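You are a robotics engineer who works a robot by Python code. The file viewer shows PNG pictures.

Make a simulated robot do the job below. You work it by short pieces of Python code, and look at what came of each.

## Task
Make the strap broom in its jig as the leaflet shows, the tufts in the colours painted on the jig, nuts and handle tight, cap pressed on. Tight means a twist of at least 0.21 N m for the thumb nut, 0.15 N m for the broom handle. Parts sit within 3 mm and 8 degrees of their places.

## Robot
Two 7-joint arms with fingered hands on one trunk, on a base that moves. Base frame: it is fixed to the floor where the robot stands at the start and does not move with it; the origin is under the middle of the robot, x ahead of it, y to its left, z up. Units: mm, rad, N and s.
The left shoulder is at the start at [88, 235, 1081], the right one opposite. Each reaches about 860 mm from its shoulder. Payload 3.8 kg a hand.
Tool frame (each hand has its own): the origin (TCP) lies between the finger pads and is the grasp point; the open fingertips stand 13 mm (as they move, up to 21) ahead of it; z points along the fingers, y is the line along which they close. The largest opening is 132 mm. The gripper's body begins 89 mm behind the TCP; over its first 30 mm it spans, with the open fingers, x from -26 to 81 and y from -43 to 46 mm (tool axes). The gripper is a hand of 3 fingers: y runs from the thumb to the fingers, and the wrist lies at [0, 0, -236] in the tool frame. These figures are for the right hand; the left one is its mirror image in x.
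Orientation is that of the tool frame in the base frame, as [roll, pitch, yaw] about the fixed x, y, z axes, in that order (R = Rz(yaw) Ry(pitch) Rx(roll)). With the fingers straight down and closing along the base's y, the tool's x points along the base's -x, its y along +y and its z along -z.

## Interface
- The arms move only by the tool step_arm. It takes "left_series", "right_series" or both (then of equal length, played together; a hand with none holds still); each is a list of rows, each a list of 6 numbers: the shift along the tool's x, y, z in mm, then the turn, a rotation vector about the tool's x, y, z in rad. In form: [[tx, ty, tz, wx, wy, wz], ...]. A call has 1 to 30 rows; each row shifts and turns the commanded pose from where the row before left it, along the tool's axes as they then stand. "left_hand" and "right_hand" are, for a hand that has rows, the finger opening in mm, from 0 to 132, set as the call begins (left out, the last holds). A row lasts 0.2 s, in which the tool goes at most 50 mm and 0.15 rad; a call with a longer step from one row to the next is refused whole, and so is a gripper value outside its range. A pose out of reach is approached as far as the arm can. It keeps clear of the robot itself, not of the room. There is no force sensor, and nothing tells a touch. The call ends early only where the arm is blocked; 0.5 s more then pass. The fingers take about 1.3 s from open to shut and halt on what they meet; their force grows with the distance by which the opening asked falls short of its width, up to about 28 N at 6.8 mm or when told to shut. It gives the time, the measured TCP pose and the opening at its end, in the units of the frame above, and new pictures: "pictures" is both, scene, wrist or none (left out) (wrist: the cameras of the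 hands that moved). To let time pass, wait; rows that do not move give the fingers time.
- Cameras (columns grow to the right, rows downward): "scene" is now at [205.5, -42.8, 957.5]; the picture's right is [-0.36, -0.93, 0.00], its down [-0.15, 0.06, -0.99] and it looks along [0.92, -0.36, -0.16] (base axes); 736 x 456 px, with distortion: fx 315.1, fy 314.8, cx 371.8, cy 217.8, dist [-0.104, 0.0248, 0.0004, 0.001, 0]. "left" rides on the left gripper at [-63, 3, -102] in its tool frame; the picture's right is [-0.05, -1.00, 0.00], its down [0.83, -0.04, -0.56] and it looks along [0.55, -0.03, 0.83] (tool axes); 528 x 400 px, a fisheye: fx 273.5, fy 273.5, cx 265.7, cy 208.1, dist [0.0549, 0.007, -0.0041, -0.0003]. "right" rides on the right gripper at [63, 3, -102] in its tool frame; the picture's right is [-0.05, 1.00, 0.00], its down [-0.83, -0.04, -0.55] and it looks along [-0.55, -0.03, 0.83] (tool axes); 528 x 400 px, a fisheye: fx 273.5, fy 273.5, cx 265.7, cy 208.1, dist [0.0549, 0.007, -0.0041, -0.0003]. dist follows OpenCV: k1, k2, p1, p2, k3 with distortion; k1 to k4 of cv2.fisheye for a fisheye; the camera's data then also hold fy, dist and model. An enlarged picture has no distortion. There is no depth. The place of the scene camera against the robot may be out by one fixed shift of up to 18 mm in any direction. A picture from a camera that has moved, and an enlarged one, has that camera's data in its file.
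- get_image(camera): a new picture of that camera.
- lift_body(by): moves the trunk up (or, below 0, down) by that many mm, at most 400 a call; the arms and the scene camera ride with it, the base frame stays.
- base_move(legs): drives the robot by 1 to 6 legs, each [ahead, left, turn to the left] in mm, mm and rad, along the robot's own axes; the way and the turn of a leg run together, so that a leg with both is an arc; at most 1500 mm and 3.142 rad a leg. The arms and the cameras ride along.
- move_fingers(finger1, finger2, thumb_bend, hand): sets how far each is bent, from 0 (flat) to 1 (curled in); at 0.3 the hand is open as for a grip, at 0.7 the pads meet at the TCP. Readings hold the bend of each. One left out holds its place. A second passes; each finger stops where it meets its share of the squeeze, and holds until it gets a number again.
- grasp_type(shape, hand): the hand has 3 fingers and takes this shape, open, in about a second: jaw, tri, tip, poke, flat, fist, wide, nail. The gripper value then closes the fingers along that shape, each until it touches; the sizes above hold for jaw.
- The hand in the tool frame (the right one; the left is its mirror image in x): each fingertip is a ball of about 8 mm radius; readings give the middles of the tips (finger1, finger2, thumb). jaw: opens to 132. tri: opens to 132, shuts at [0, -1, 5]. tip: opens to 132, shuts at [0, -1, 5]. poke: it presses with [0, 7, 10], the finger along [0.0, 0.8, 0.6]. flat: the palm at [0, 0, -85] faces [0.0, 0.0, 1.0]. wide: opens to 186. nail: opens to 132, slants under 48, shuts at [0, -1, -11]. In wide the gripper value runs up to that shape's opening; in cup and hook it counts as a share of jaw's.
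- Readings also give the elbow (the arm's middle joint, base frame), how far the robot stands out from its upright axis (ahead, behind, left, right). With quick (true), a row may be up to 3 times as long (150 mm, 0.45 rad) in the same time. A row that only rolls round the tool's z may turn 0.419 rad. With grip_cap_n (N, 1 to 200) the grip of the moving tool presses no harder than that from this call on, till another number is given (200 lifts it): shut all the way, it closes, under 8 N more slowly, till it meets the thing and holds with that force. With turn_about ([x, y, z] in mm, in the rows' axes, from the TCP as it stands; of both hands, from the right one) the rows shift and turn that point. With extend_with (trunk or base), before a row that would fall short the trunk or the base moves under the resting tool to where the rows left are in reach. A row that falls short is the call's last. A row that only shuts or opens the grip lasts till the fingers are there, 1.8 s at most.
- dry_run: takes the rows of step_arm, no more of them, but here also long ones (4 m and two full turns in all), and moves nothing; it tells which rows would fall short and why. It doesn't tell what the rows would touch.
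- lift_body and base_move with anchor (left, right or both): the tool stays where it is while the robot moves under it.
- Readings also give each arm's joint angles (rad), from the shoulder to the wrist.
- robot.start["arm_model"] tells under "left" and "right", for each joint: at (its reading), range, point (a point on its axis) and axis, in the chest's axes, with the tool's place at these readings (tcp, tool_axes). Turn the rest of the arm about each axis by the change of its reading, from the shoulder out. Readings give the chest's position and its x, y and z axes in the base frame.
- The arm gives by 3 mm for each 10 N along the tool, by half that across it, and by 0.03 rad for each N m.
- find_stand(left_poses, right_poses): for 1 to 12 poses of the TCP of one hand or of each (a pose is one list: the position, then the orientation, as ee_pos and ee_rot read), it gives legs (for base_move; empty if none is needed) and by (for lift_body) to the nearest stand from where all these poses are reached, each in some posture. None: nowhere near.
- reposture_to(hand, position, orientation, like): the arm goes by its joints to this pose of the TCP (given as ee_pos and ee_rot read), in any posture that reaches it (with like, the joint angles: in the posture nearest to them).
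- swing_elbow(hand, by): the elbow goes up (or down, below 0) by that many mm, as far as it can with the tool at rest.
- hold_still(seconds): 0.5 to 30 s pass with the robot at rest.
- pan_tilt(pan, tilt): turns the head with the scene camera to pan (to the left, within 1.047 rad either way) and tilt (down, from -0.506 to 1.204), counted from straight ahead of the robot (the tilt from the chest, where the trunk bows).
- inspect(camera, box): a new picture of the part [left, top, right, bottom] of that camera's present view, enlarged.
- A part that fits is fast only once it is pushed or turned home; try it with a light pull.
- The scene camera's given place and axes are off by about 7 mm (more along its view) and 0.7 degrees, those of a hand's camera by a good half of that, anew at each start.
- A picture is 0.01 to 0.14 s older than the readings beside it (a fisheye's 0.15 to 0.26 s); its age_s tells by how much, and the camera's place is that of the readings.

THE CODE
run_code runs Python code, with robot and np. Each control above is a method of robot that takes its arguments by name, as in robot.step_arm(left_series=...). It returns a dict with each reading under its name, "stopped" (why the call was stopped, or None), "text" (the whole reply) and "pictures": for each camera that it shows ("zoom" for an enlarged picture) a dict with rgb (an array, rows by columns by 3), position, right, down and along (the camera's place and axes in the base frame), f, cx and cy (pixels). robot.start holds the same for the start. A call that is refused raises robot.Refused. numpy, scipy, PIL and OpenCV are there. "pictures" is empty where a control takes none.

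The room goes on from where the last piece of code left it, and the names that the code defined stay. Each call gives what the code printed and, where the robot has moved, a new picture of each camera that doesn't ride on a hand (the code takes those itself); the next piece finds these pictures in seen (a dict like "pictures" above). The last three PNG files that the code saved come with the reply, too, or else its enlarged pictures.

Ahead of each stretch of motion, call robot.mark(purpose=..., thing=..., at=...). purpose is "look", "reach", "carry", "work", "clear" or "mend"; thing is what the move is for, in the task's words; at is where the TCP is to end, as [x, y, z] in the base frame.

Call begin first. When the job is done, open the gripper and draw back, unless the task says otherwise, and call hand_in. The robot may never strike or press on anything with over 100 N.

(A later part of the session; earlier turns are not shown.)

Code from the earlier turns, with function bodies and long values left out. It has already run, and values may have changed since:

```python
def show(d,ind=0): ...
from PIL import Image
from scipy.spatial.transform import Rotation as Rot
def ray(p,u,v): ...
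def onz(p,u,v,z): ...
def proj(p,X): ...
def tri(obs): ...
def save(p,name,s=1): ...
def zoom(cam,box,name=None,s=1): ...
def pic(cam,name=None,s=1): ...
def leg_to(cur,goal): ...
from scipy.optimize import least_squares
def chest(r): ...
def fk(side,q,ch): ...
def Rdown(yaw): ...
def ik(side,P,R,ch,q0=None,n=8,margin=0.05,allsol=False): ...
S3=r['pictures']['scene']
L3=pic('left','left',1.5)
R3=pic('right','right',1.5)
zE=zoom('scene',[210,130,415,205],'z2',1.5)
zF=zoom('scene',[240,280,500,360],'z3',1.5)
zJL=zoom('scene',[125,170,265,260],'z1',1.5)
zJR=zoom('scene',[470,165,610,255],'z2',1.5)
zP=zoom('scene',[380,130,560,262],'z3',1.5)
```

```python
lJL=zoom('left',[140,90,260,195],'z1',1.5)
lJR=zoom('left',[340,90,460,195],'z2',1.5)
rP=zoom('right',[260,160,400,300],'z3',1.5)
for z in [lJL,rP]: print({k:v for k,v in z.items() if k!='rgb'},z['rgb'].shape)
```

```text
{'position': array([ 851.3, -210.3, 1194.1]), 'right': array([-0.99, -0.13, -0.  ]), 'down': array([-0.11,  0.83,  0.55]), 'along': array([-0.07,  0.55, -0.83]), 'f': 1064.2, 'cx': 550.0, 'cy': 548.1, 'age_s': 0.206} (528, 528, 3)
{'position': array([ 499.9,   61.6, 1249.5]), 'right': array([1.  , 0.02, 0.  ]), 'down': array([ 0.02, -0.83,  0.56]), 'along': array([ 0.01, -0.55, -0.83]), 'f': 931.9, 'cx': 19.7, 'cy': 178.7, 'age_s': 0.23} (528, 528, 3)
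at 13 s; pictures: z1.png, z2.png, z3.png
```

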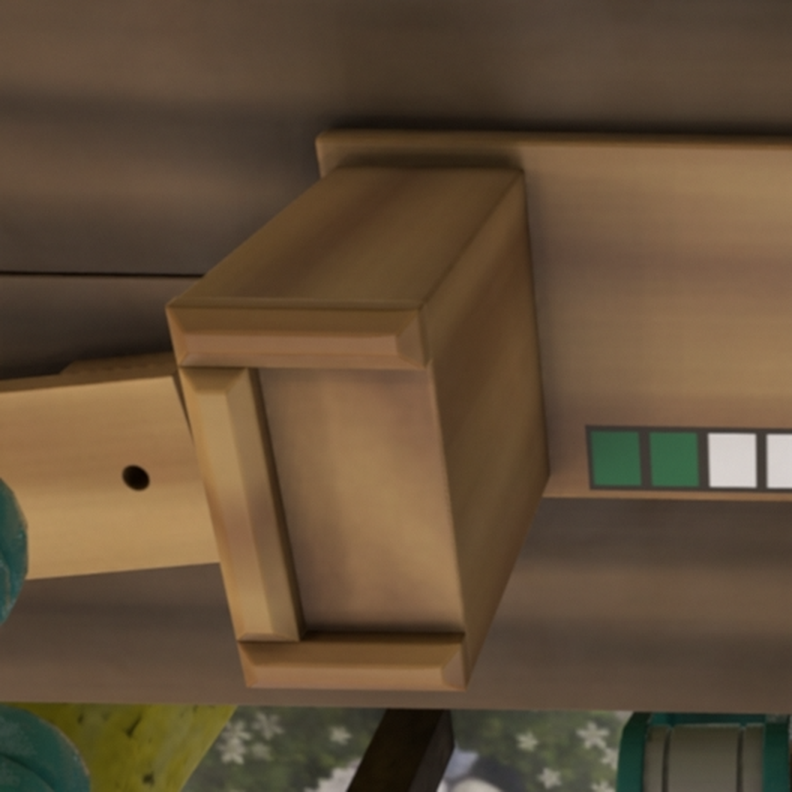

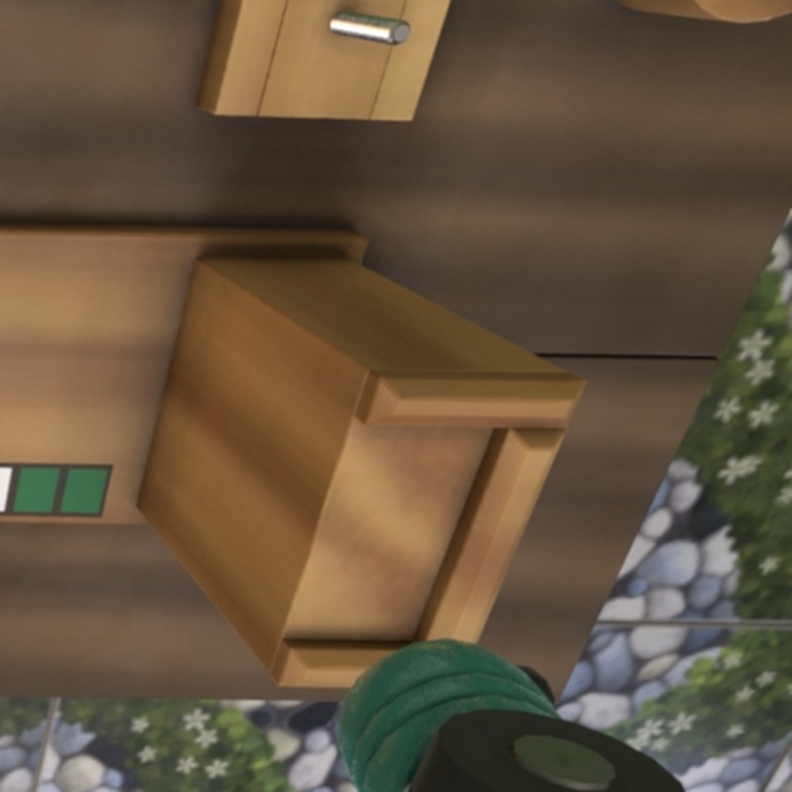

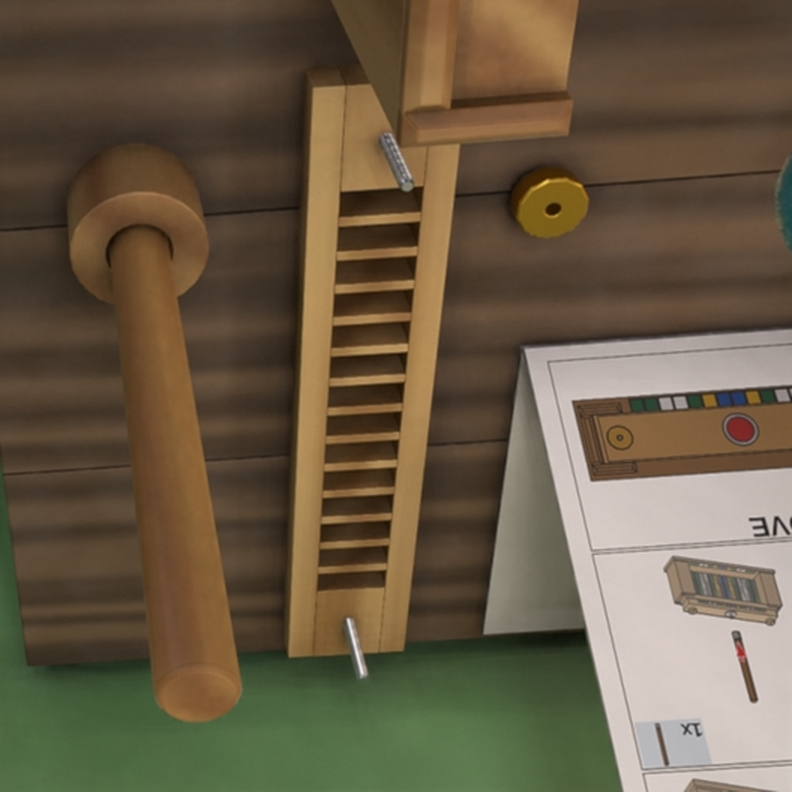

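```python
for p in [S3,zJL,zJR,zP,zF,zE]: p['cam']='scene'
for p in [L3,lJL,lJR]: p['cam']='left'
for p in [R3,rP]: p['cam']='right'
def zoom(cam,box,name=None,s=1.5):
    p=robot.inspect(camera=cam,box=[int(b) for b in box])['pictures']['zoom'];p['cam']=cam
    if name: save(p,name,s)
    return p
def pic(cam,name=None,s=1.5):
    p=robot.get_image(camera=cam)['pictures'][cam];p['cam']=cam
    if name: save(p,name,s)
    return p
rJR=zoom('right',[310,95,410,195],'z1')
rJL=zoom('right',[425,85,527,187],'z2')
lP=zoom('left',[335,0,475,100],'z3')
```

```text
at 13 s; pictures: z1.png, z2.png, z3.png
```

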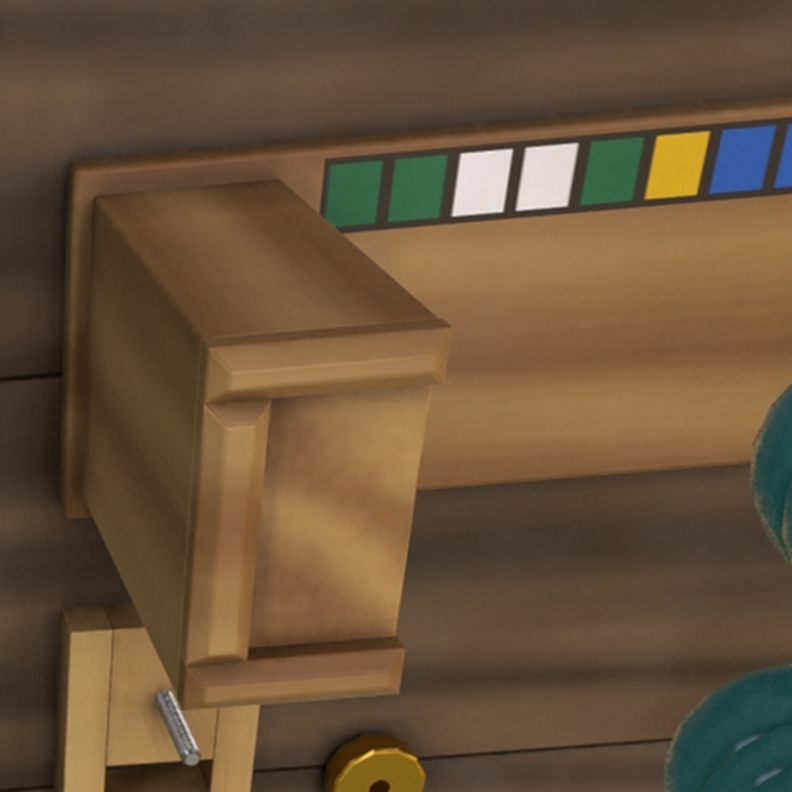

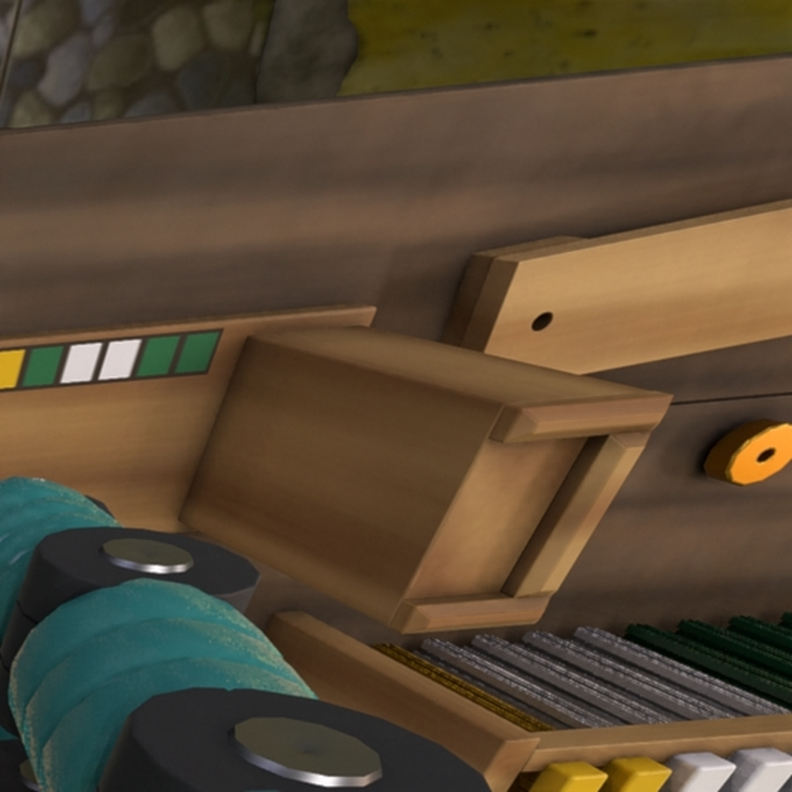

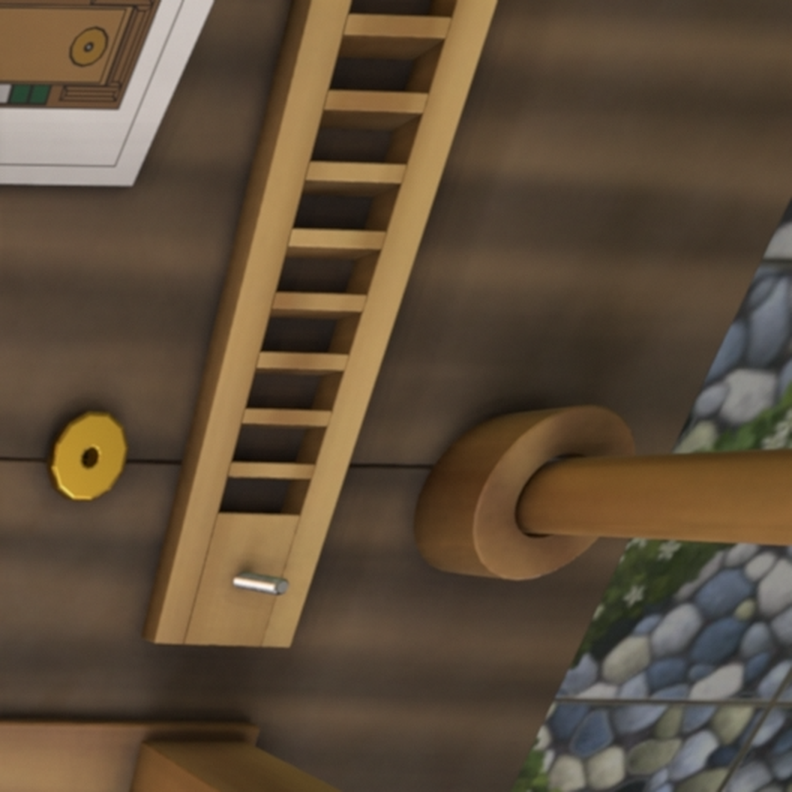

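```python
zT0=zoom('scene',[20,260,180,370],'z1')
robot.mark(purpose='look',thing='tuft rack and top bar',at=[842,-149,1092])
r=robot.pan_tilt(pan=0.7,tilt=0.62)
S4=r['pictures']['scene'];S4['cam']='scene'
lR=zoom('left',[0,0,180,130],'z2')
lT=zoom('left',[20,95,180,200],'z3')
```

```text
at 14 s; pictures: scene, z1.png, z2.png, z3.png
```

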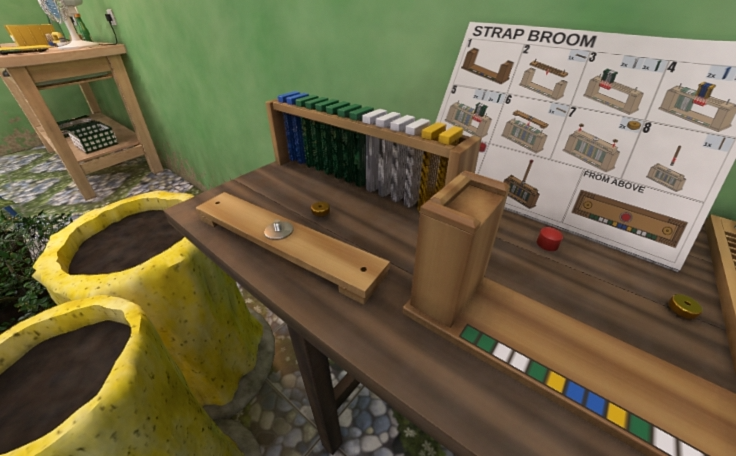

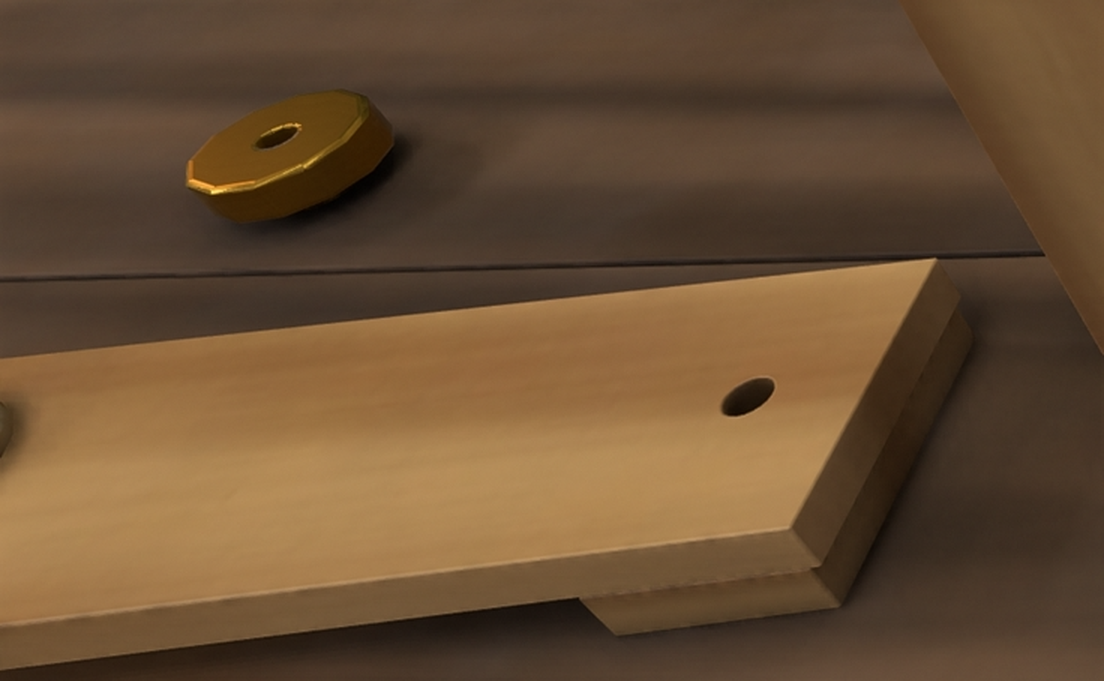

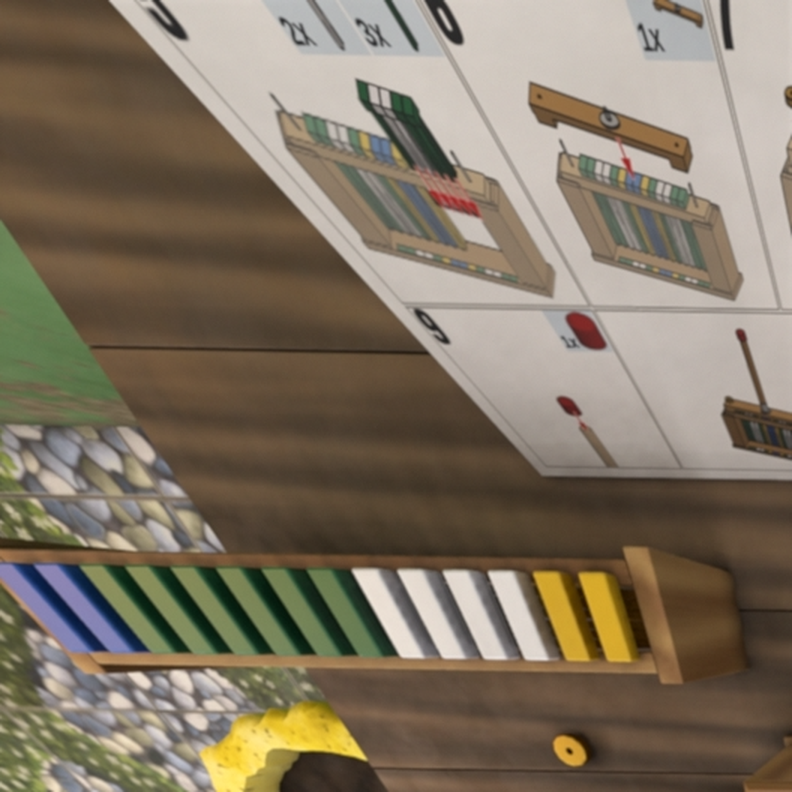

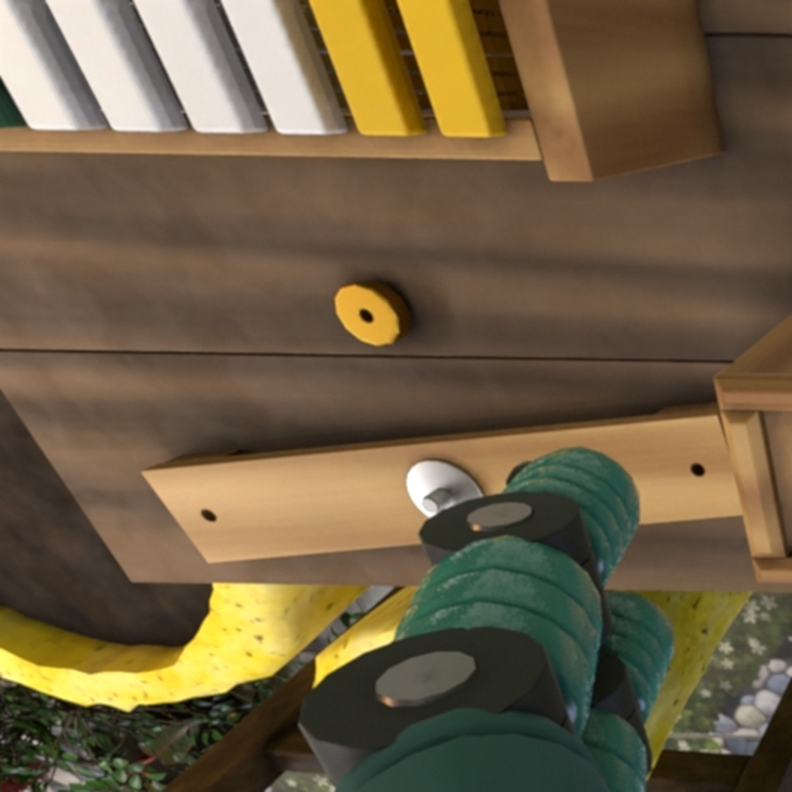

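```python
zR1=zoom('scene',[355,95,490,215],'z1')
zR2=zoom('scene',[255,85,385,195],'z2')
zT=zoom('scene',[185,180,400,310],'z3')
```

```text
at 14 s; pictures: z1.png, z2.png, z3.png
```

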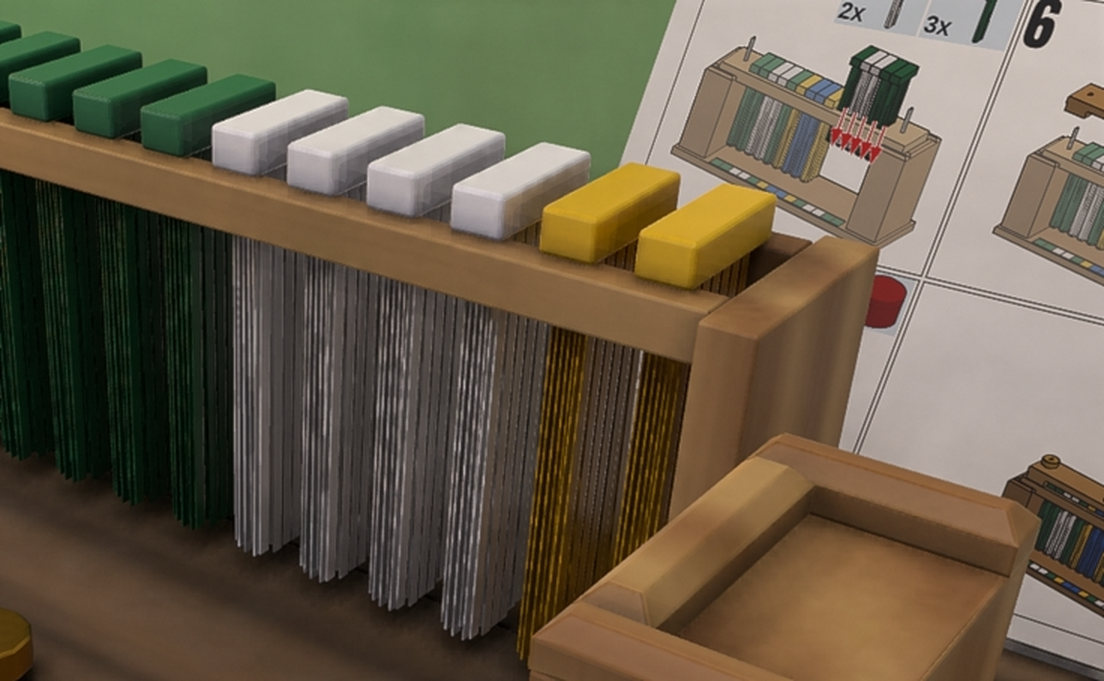

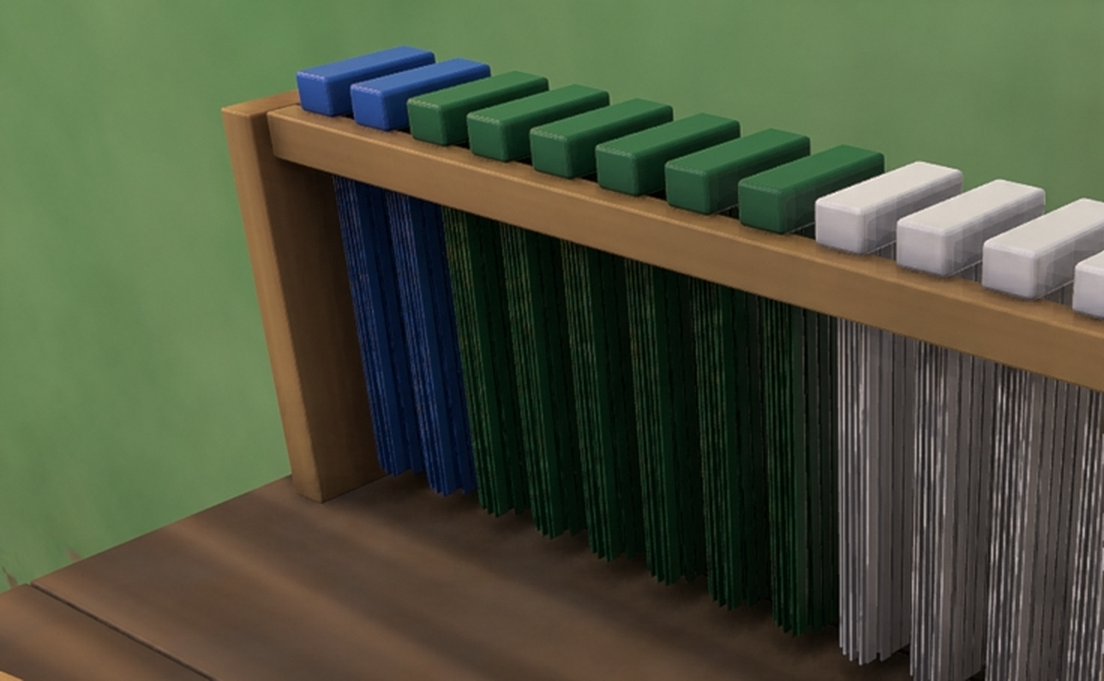

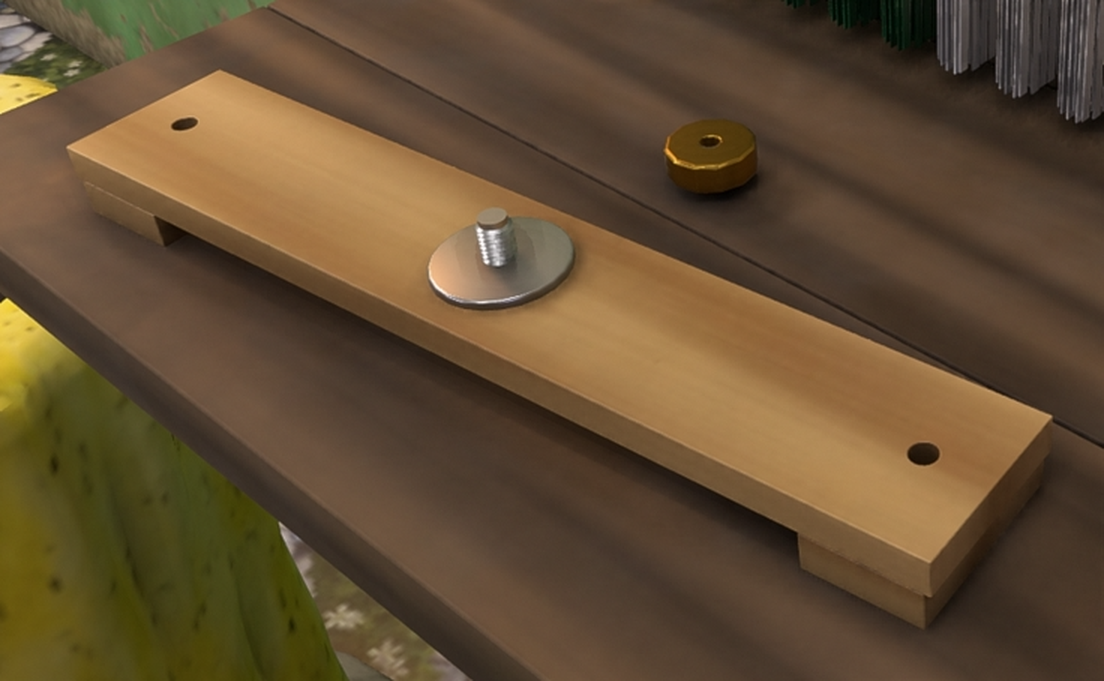

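```python
OBS=[]
def ob(name,*lst,s=1.5):
    for p,u,v in lst: OBS.append((name,p,(u+.5)/s-.5,(v+.5)/s-.5))
ob('SFL',(zF,53,432),(lJL,590,489),(rJL,222,329))
ob('SBL',(zF,74,360),(lJL,585,426),(rJL,208,373))
ob('SFR',(zF,1044,404),(lJR,102,517),(rJR,326,159))
ob('SBR',(zF,1018,337),(lJR,112,465))
ob('nutR',(zP,290,468),(rP,553,209),(lP,90,457))
ob('nutL',(zT0,277,136),(lT,366,316),(rJL,766,455),(zT,710,141),(lR,569,750))
ob('holeR',(zT0,748,397),(lJL,135,478),(lT,698,470),(rJL,542,321),(zT,923,454))
ob('holeL',(zT,184,124),(lT,208,515))
ob('tBR',(zT0,935,259),(zT,1052,417),(lJL,173,376))
ob('tFR',(zT0,790,528),(zT,931,564),(rJL,517,262))
ob('tBL',(zT,219,70),(lT,142,471))
ob('tFL',(zT,67,148),(lT,208,562))
ob('tStud',(zT,492,216),(lT,430,505))
ob('pStudN',(zP,597,432),(zJR,93,368),(rP,407,186),(rJR,192,759),(lJR,400,32),(lP,282,586))
ob('pStudF',(zP,389,51),(rP,363,676))
ob('pNL',(zP,486,602),(lJR,215,115),(lP,155,643))
ob('pNR',(lJR,412,121),(lP,290,647),(rP,311,87),(rJR,70,631))
ob('pFL',(zP,300,113),(rP,404,651))
ob('pFR',(zP,435,112),(rP,288,657))
ob('pSL',(zP,492,493),(lP,218,513))
ob('pSR',(lP,299,515),(rP,340,192),(rJR,105,766))
ob('jLb',(zJL,863,202),(rJL,402,599))
ob('jLf',(zJL,671,496),(lJL,463,633))
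ob('jRb',(zJR,226,208),(rJR,397,638))
ob('jRf',(zJR,430,486),(lJR,285,639))
ob('leafBR',(zP,251,358),(lP,133,186),(rP,526,348))
CAL={c:np.zeros(6) for c in ['scene','left','right']};CAL['shift']=np.zeros(3)
def cor(p,cal=None):
    cal=cal or CAL
    d=cal[p['cam']];A=np.array([p['right'],p['down'],p['along']],float).T
    U,_,Vt=np.linalg.svd(A);A=U@Vt
    q=dict(p);q['position']=np.array(p['position'])+A@d[:3]+(cal['shift'] if p['cam']=='scene' else 0)
    B=A@Rot.from_rotvec(d[3:]).as_matrix()
    q['right'],q['down'],q['along']=B.T
    return q
def bundle(verbose=True,extra=None):
    names=sorted({o[0] for o in OBS}); names=[n for n in names if sum(o[0]==n for o in OBS)>1]
    obs=[o for o in OBS if o[0] in names]
    X0=np.array([tri([(cor(p),u,v) for n_,p,u,v in obs if n_==n])[0] for n in names])
    pre=[]
    for n,p,u,v in obs:
        A=np.array([p['right'],p['down'],p['along']],float).T;U,_,Vt=np.linalg.svd(A);A=U@Vt
        o,d=ray(p,u,v);pre.append((names.index(n),['scene','left','right'].index(p['cam']),o,A,A.T@d))
    I=np.array([a[0] for a in pre]);C=np.array([a[1] for a in pre]);O=np.array([a[2] for a in pre]);AA=np.array([a[3] for a in pre]);D=np.array([a[4] for a in pre])
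    def res(x,raw=False):
        c=x[:18].reshape(3,6);sh=x[18:21];X=x[21:].reshape(-1,3)
        Rs=Rot.from_rotvec(c[:,3:]).as_matrix()
        o=O+np.einsum('nij,nj->ni',AA,c[C,:3])+(C==0)[:,None]*sh
        d=np.einsum('nij,njk,nk->ni',AA,Rs[C],D)
        e=np.cross(X[I]-o,d)
        if raw: return np.linalg.norm(e,axis=1)
        pr=np.r_[c[0,:3]/4,c[0,3:]/0.008,c[1,:3]/2.5,c[1,3:]/0.005,c[2,:3]/2.5,c[2,3:]/0.005,sh/8]
        ex=extra(dict(zip(names,X))) if extra else []
        return np.r_[e.ravel()/0.4,pr,ex]
    x0=np.r_[CAL['scene'],CAL['left'],CAL['right'],CAL['shift'],X0.ravel()]
    s=least_squares(res,x0,loss='soft_l1',f_scale=2,x_scale=np.r_[[1,1,1,.002,.002,.002]*3,np.ones(len(x0)-18)])
    x=s.x;CAL.update(scene=x[:6],left=x[6:12],right=x[12:18],shift=x[18:21])
    PT=dict(zip(names,x[21:].reshape(-1,3)));e=res(x,True)
    if verbose:
        for n in names: print(n,PT[n],e[I==names.index(n)].round(1))
    print({k:np.r_[v[:3],np.degrees(v[3:])].round(2).tolist() for k,v in CAL.items()},'rms',np.sqrt((e**2).mean()).round(2))
    return PT
PT=bundle()
```

```text
SBL [902.64 -39.05 752.72] [0.1 0.2 0.2]
SBR [668.19 -65.03 752.78] [0.2 0.2]
SFL [900.32 -20.16 752.12] [0.1 0.2 0.2]
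SFR [665.93 -45.78 753.21] [0.1 0.3 0.4]
holeL [1299.37   49.24  762.88] [0.1 0.1]
holeR [1027.84  -12.07  764.07] [0.1 0.2 0.1 0.1 0.1]
jLb [920.54 -95.82 874.1 ] [0. 0.]
jLf [913.95 -33.85 874.16] [0.2 0.2]
jRb [ 663.79 -124.22  875.08] [0.2 0.2]
jRf [656.51 -62.69 875.35] [0.3 0.3]
leafBR [ 732.71 -315.35  745.5 ] [0.3 0.5 0.3]
nutL [1184.68  -69.13  754.23] [0.1 0.6 0.1 0.  0.5]
nutR [ 724.14 -236.68  755.16] [0.2 0.2 0.2]
pFL [ 707.44 -503.53  756.59] [0.4 0.4]
pFR [ 648.16 -509.87  756.32] [0.1 0.1]
pNL [ 675.55 -176.04  758.27] [0.3 0.1 0.2]
pNR [ 615.93 -181.81  757.6 ] [0.  0.1 0.2 0.3]
pSL [ 667.11 -225.    758.2 ] [0.3 0.3]
pSR [ 633.92 -228.7   757.48] [0.3 0.2 0.2]
pStudF [ 675.52 -480.11  793.86] [0.5 0.5]
pStudN [ 648.68 -203.97  794.97] [0.2 0.2 0.2 0.1 0.2 0.1]
tBL [1323.88   26.82  762.79] [0.2 0.2]
tBR [1014.58  -43.25  763.85] [0.3 0.  0.3]
tFL [1312.21   80.31  762.5 ] [0.2 0.2]
tFR [1002.51   10.23  763.67] [0.2 0.1 0.1]
tStud [1163.37   18.32  780.28] [0.3 0.3]
{'scene': [7.61, 5.3, -2.16, 0.13, 0.08, -0.15], 'left': [-1.62, 2.82, -0.09, -0.33, -0.18, 0.13], 'right': [-0.92, 2.23, 2.12, 0.02, 0.04, 0.11], 'shift': [-4.57, 6.89, -12.01]} rms 0.24
at 14 s; pictures: none, as the robot has not moved
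```

```python
from PIL import ImageDraw
ST=r
def pose(side,r=None):
    r=r or ST
    return np.array(r[side+'_ee_pos'],float),Rot.from_euler('xyz',r[side+'_ee_rot']).as_matrix()
def tips(side,r=None):
    r=r or ST
    P,R=pose(side,r);return P+np.array(r[side+'_fingertips'])@R.T
def overlay(p,name,pts=(),lines=(),balls=(),s=1.5,rad=8):
    q=cor(p);im=Image.fromarray(p['rgb']).resize((int(p['rgb'].shape[1]*s),int(p['rgb'].shape[0]*s)),Image.LANCZOS);d=ImageDraw.Draw(im)
    f=lambda X:(proj(q,X)+.5)*s-.5
    for X in pts:
        u,v=f(X)[0];d.line([u-5,v,u+5,v],fill=(255,0,255));d.line([u,v-5,u,v+5],fill=(255,0,255))
    for L in lines:
        L=np.array(L);L=np.concatenate([np.linspace(a,b,8) for a,b in zip(L[:-1],L[1:])])
        d.line([tuple(x) for x in f(L)],fill=(0,255,255))
    for X in balls:
        n=X-q['position'];n/=np.linalg.norm(n);a=np.cross(n,[0.3,0.2,1]);a/=np.linalg.norm(a);b=np.cross(n,a)
        d.line([tuple(x) for x in f([X+rad*(a*np.cos(t)+b*np.sin(t)) for t in np.linspace(0,6.284,40)])],fill=(255,0,0))
    if name: im.save(name+'.png')
    return im
ims=[]
for cam,box in [('left',[75,135,165,225]),('left',[380,165,470,255]),('right',[65,160,155,250]),('right',[385,125,475,215])]:
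    p=zoom(cam,box);ims.append(overlay(p,None,balls=tips(cam),s=1))
W=Image.new('RGB',(1056,1056))
for i,im in enumerate(ims): W.paste(im,((i%2)*528,(i//2)*528))
W.save('z1.png')
```

```text
at 14 s; pictures: z1.png
```

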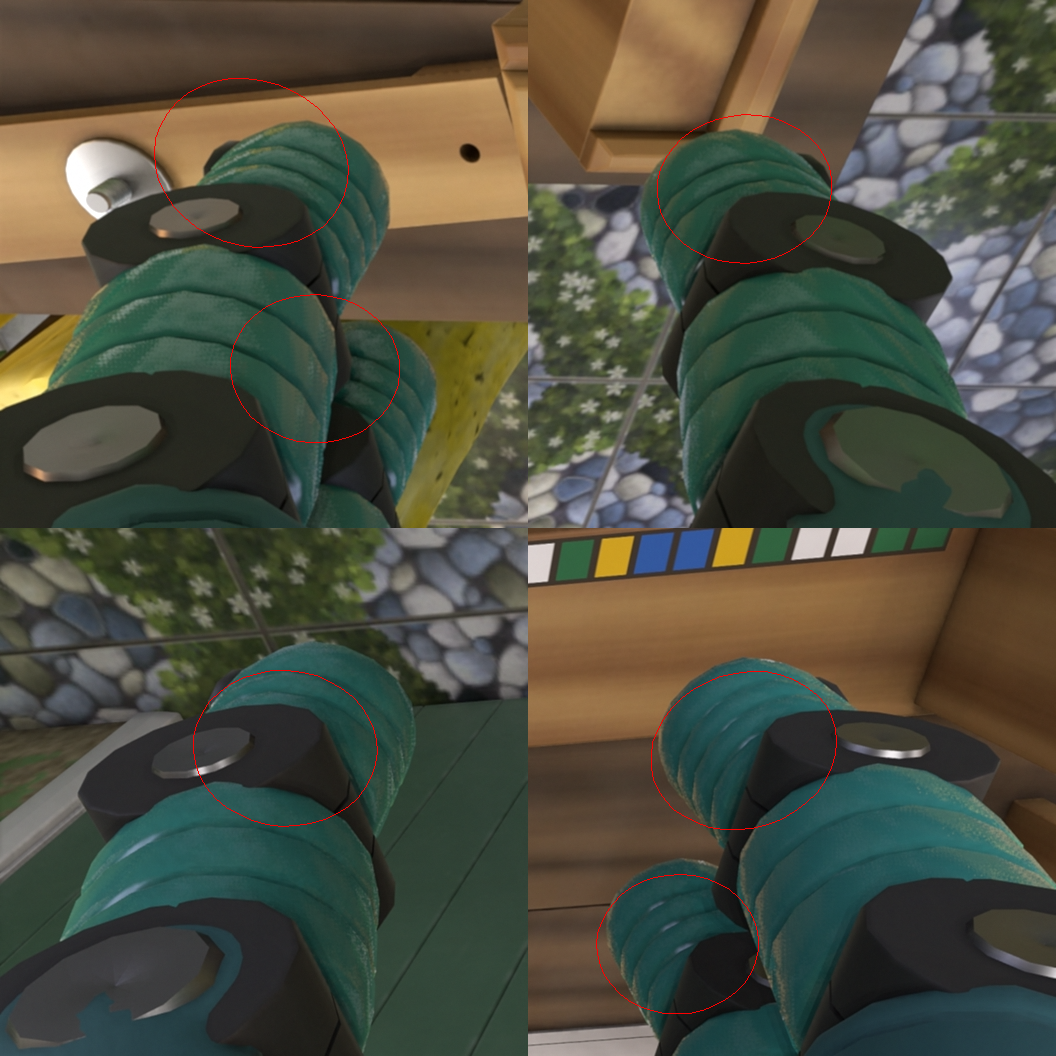

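```python
SIL=[]  # (pic,u,v,centre)
tp={}
for i,(cam,box) in enumerate([('left',[75,135,165,225]),('left',[380,165,470,255]),('right',[65,160,155,250]),('right',[385,125,475,215])]):
    tp[i]=zoom(cam,box)
def nomtips(side):
    P,R=pose(side);s=1 if side=='right' else -1
    return P+np.array([[s*11.8,74.4,5.2],[-s*11.8,74.4,5.2],[0,-75.1,3.9]])@R.T
tl,tr=nomtips('left'),nomtips('right')
for u,v in [(304,121),(352,140),(380,170),(389,205)]: SIL.append((tp[0],u,v,tl[0]))
for u,v in [(362,320),(405,337),(428,365),(436,395)]: SIL.append((tp[0],u,v,tl[1]))
for u,v in [(195,129),(150,145),(122,175),(113,205)]: SIL.append((tp[1],u,v,tl[2]))
for u,v in [(325,115),(375,130),(404,160),(414,195)]: SIL.append((tp[2],u,v,tr[2]))
for u,v in [(225,130),(170,150),(140,182),(131,210)]: SIL.append((tp[3],u,v,tr[0]))
for u,v in [(160,331),(115,346),(88,373),(79,400)]: SIL.append((tp[3],u,v,tr[1]))
def bundle(verbose=True,extra=None,wsil=0.8):
    names=sorted({o[0] for o in OBS}); names=[n for n in names if sum(o[0]==n for o in OBS)>1]
    obs=[o for o in OBS if o[0] in names]
    X0=np.array([tri([(cor(p),u,v) for n_,p,u,v in obs if n_==n])[0] for n in names])
    def prep(lst):
        pre=[]
        for p,u,v in lst:
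            A=np.array([p['right'],p['down'],p['along']],float).T;U,_,Vt=np.linalg.svd(A);A=U@Vt
            o,d=ray(p,u,v);pre.append((['scene','left','right'].index(p['cam']),o,A,A.T@d))
        return [np.array([a[k] for a in pre]) for k in range(4)]
    I=np.array([names.index(o[0]) for o in obs]);P1=prep([o[1:] for o in obs]);P2=prep([s[:3] for s in SIL]);XS=np.array([s[3] for s in SIL])
    def rays(P,c,sh):
        C,O,AA,D=P;Rs=Rot.from_rotvec(c[:,3:]).as_matrix()
        return O+np.einsum('nij,nj->ni',AA,c[C,:3])+(C==0)[:,None]*sh,np.einsum('nij,njk,nk->ni',AA,Rs[C],D)
    def res(x,raw=False):
        c=x[:18].reshape(3,6);sh=x[18:21];rad=x[21];X=x[22:].reshape(-1,3)
        o,d=rays(P1,c,sh);e=np.cross(X[I]-o,d)
        o,d=rays(P2,c,sh);es=np.linalg.norm(np.cross(XS-o,d),axis=1)-rad
        if raw: return np.linalg.norm(e,axis=1),es
        pr=np.r_[c[0,:3]/4,c[0,3:]/0.008,c[1,:3]/2.5,c[1,3:]/0.005,c[2,:3]/2.5,c[2,3:]/0.005,sh/8,(rad-8)/0.5]
        ex=extra(dict(zip(names,X))) if extra else []
        return np.r_[e.ravel()/0.4,es/wsil,pr,ex]
    x0=np.r_[CAL['scene'],CAL['left'],CAL['right'],CAL['shift'],8,X0.ravel()]
    s=least_squares(res,x0,loss='soft_l1',f_scale=2,x_scale=np.r_[[1,1,1,.002,.002,.002]*3,np.ones(len(x0)-18)])
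    x=s.x;CAL.update(scene=x[:6],left=x[6:12],right=x[12:18],shift=x[18:21])
    PT=dict(zip(names,x[22:].reshape(-1,3)));e,es=res(x,True)
    if verbose:
        for n in names: print(n,PT[n],e[I==names.index(n)].round(1))
    print({k:np.r_[v[:3],np.degrees(v[3:])].round(2).tolist() for k,v in CAL.items()},'rms',np.sqrt((e**2).mean()).round(2),'rad',x[21].round(2),es.round(1))
    return PT
LEVEL=[['SFL','SBL','SFR','SBR'],['nutL','nutR'],['holeL','holeR','tBR','tFR','tBL','tFL'],['pNL','pNR','pFL','pFR','pSL','pSR'],['jLb','jLf','jRb','jRf'],['pStudN','pStudF']]
def level(P):
    out=[]
    for g in LEVEL:
        z=np.array([P[n][2] for n in g if n in P]);out+=list((z-z.mean())/0.3)
    return out
PT=bundle(extra=level)
```

```text
SBL [905.35 -42.02 750.99] [0.2 0.1 0.2]
SBR [668.54 -67.89 750.85] [0.1 0.1]
SFL [902.85 -22.91 750.82] [0.2 0.1 0.3]
SFR [666.23 -48.52 750.95] [0.1 0.3 0.3]
holeL [1305.6    46.43  762.77] [0.  0.1]
holeR [1031.74  -14.91  762.84] [0.1 0.2 0.1 0.1 0.1]
jLb [922.91 -99.02 873.99] [0.1 0. ]
jLf [916.4  -36.54 873.91] [0.3 0.2]
jRb [ 663.68 -127.58  874.07] [0.3 0.4]
jRf [656.2  -65.37 874.08] [0.4 0.4]
leafBR [ 733.38 -320.72  744.25] [0.3 0.4 0.3]
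nutL [1189.87  -72.75  753.65] [0.1 0.6 0.2 0.1 0.6]
nutR [ 724.79 -241.36  753.68] [0.2 0.2 0.2]
pFL [ 707.54 -510.25  756.1 ] [0.4 0.4]
pFR [ 647.72 -516.12  756.04] [0.2 0.1]
pNL [ 675.66 -180.11  756.19] [0.3 0.1 0.2]
pNR [ 615.65 -185.79  756.02] [0.  0.1 0.3 0.3]
pSL [ 667.09 -229.62  756.18] [0.4 0.3]
pSR [ 633.74 -233.11  756.04] [0.3 0.1 0.2]
pStudF [ 675.26 -486.47  793.57] [0.4 0.4]
pStudN [ 648.53 -208.18  793.56] [0.1 0.2 0.1 0.  0.2 0.1]
tBL [1330.29   23.78  762.77] [0.2 0.2]
tBR [1018.25  -46.36  762.75] [0.3 0.1 0.3]
tFL [1318.29   77.7   762.7 ] [0.2 0.1]
tFR [1005.89    7.75  762.73] [0.2 0.1 0.2]
tStud [1168.36   15.48  779.84] [0.2 0.2]
{'scene': [9.0, 5.07, -1.98, 0.31, 0.06, 0.02], 'left': [-1.94, 0.88, -4.9, -0.27, -0.32, 0.12], 'right': [-3.4, 3.74, 0.76, -0.11, 0.13, 0.23], 'shift': [-2.33, 7.14, -11.95]} rms 0.25 rad 8.31 [-0.8 -0.3  0.2  0.4 -0.3 -0.1  0.   0.3  0.6  0.4  0.2  0.1  0.8  0.6
  0.1 -0.3 -0.6 -0.2  0.1  0.3 -0.4 -0.3 -0.1  0.2]
at 14 s; pictures: 045_zoom.png, 046_zoom.png, 047_zoom.png
```

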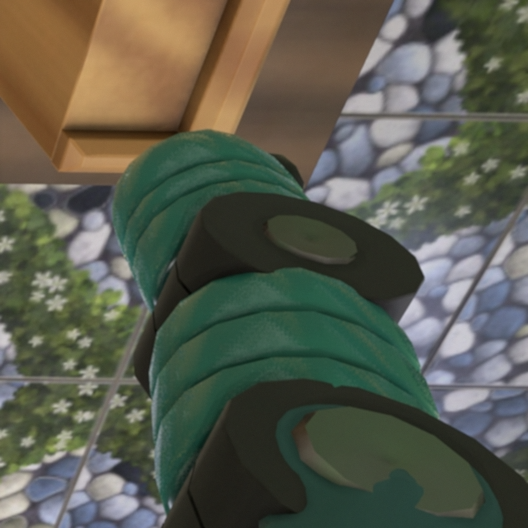

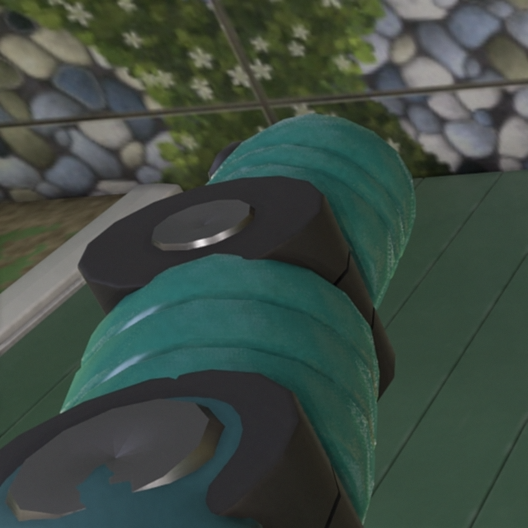

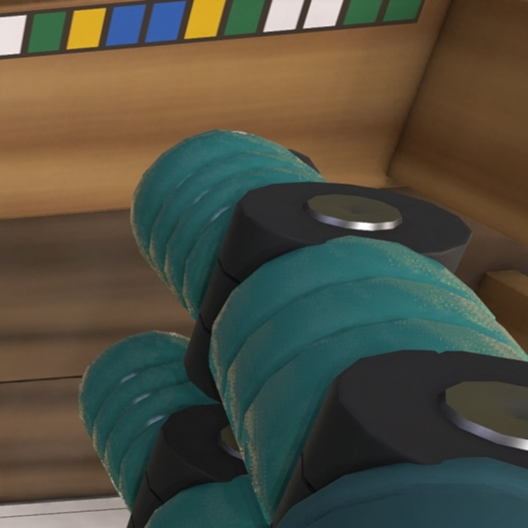

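```python
def T(*lst,s=1.5): return tri([(cor(p),(u+.5)/s-.5,(v+.5)/s-.5) for p,u,v in lst])
def Z(p,u,v,z,s=1.5): return onz(cor(p),(u+.5)/s-.5,(v+.5)/s-.5,z)
print('handle top',T((rP,197,693),(S3,592*1.5,46*1.5)))
print('stand top',T((rP,140,250),(lP,555,492)))
print('cap',T((L3,367,17),(zE,567,566)))
print('leaf TR',T((S3,411*1.5,23*1.5),(R3,569,529)))
print('leaf BL',Z(lR,543,475,744))
print('yellow1',T((zR1,708,215),(lR,603,612)),'blue2',T((zR2,364,62),(lR,38,608)))
def chest_at(x,y,h,fw=-17.5,z=1183.8,pitch=0.129):
    Rz=Rot.from_euler('z',h).as_matrix()
    return np.array([x,y,0])+Rz@[fw,0,z],Rz@Rot.from_euler('y',pitch).as_matrix()
ch=chest_at(850,288,-1.46)
def Ry(a): return Rot.from_euler('y',a).as_matrix()
def Rx(a): return Rot.from_euler('x',a).as_matrix()
def Rz(a): return Rot.from_euler('z',a).as_matrix()
for tl_ in [0,-0.15,-0.25]:
    R=Rdown(-1.475)@Ry(tl_);q=ik('right',np.array([662,-348,764.]),R,ch,q0=np.array([1,1.2,0,1,0,1,1.]))
    print(tl_,R[:,2],q,None if q is None else fk('right',q,ch)[2][3])
for yw in [0.11,-3.03]:
  for P in [(1345,-170,885),(1345,-170,1010),(1060,-200,885),(900,-70,1015),(680,-94,1015),(680,-94,905)]:
    q=ik('left',np.array(P,float),Rdown(yw),ch,q0=np.array(ST['left_joint angles']));print(yw,P,q)
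```

```text
handle top (array([ 551.26, -251.69,  997.54]), [0.6, 0.6])
stand top (array([ 550.47, -250.57,  776.94]), [0.8, 0.8])
cap (array([ 893.03, -256.62,  755.9 ]), [0.1, 0.1])
leaf TR (array([ 749.76, -470.32, 1003.65]), [0.7, 0.7])
leaf BL [1151.32 -274.65  744.  ]
yellow1 (array([1047.11, -198.5 ,  880.74]), [0.0, 0.0]) blue2 (array([1382.94, -158.82,  882.62]), [0.4, 0.4])
0 [ 0.  0. -1.] [ 1.35  0.47 -1.44  0.42 -1.47  1.22  1.78] [ 604.78  -71.65 1099.23]
-0.15 [ 0.01 -0.15 -0.99] [ 1.25  0.68 -1.31  0.88 -1.75  1.11  2.07] [ 533.48  -59.77 1096.22]
-0.25 [ 0.02 -0.25 -0.97] [ 1.15  0.73 -1.16  1.05 -1.96  1.09  2.18] [ 507.51  -45.2  1079.11]
0.11 (1345, -170, 885) [ 1.1   1.22 -0.99  1.28 -1.64  1.46  0.28]
0.11 (1345, -170, 1010) [ 1.29  1.3  -0.95  1.3  -1.56  1.7   0.29]
0.11 (1060, -200, 885) [ 1.3   0.78 -1.11  1.49 -1.77  1.56  0.94]
0.11 (900, -70, 1015) [ 1.75  0.69 -1.27  1.91 -1.42  1.56  1.59]
0.11 (680, -94, 1015) [ 2.04  0.02 -1.42  1.1  -1.26  1.47  1.47]
0.11 (680, -94, 905) [ 1.84 -0.06 -1.49  1.08 -1.44  1.36  1.49]
-3.03 (1345, -170, 885) [ 1.28  1.27 -1.31  1.29 -1.48  1.33 -2.86]
-3.03 (1345, -170, 1010) [ 1.35  1.33 -1.06  1.3  -1.51  1.65 -2.85]
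-3.03 (1060, -200, 885) [ 1.39  0.81 -1.26  1.49 -1.67  1.46 -2.19]
-3.03 (900, -70, 1015) [ 1.57  0.61 -1.06  1.9  -1.54  1.76 -1.53]
-3.03 (680, -94, 1015) [ 1.89 -0.02 -1.19  1.09 -1.52  1.64 -1.64]
-3.03 (680, -94, 905) [ 1.78 -0.07 -1.42  1.08 -1.53  1.42 -1.65]
at 14 s; pictures: none, as the robot has not moved
```

```python
robot.mark(purpose='reach',thing='slotted bar',at=[662,-348,764])
leg=leg_to(ST['robot x, y, heading'],(850,288,-1.46));print(leg)
r=robot.base_move(legs=[leg]);print(r['stopped'],r['robot x, y, heading'])
ST=robot.pan_tilt(pan=-0.3,tilt=0.72)
print(ST['text'])
S5=ST['pictures']['scene'];S5['cam']='scene'
overlay(S5,'z1',pts=list(PT.values()))
```

```text
[71.00490969045363, 78.90068534032426, 0.03400000000000003]
None [850.9, 289.8, -1.46]
t: 17.9
left_ee_pos: [945.9, -209.7, 1093.1]
left_ee_rot: [3.139, 0.002, 1.68]
left_opening: 131.8
left_shape: jaw
left_bend: [0.3, 0.3, 0.3]
left_fingertips: [[-12.0, 74.4, 5.0], [11.6, 74.7, 5.3], [0.3, -74.8, 4.1]]
left_joint angles: [1.766, 0.595, -1.079, 1.278, -1.499, 1.824, -0.496]
left_elbow: [1163.6, -19.9, 1253.4]
right_ee_pos: [599.0, -71.8, 1147.5]
right_ee_rot: [3.139, 0.002, 1.681]
right_opening: 132.1
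right_shape: jaw
right_bend: [0.3, 0.3, 0.3]
right_fingertips: [[11.5, 74.4, 5.3], [-11.8, 74.1, 5.2], [0.2, -75.8, 3.1]]
right_joint angles: [-0.002, 2.566, 0.309, 1.983, -0.618, 1.271, 2.063]
right_elbow: [448.9, 178.5, 1450.2]
trunk travel left (down, up): [-480.0, 1.0]
robot x, y, heading: [851.1, 289.7, -1.46]
stands out: [593.0, 280.0, 351.0, 487.0]
chest position: [846.0, 306.3, 1183.0]
chest axes: [[0.1093, -0.9857, -0.1282], [0.9939, 0.1102, 0.0], [0.0141, -0.1274, 0.9917]]
head pan, tilt: [-0.302, 0.721]
at 18 s; pictures: scene, z1.png
```

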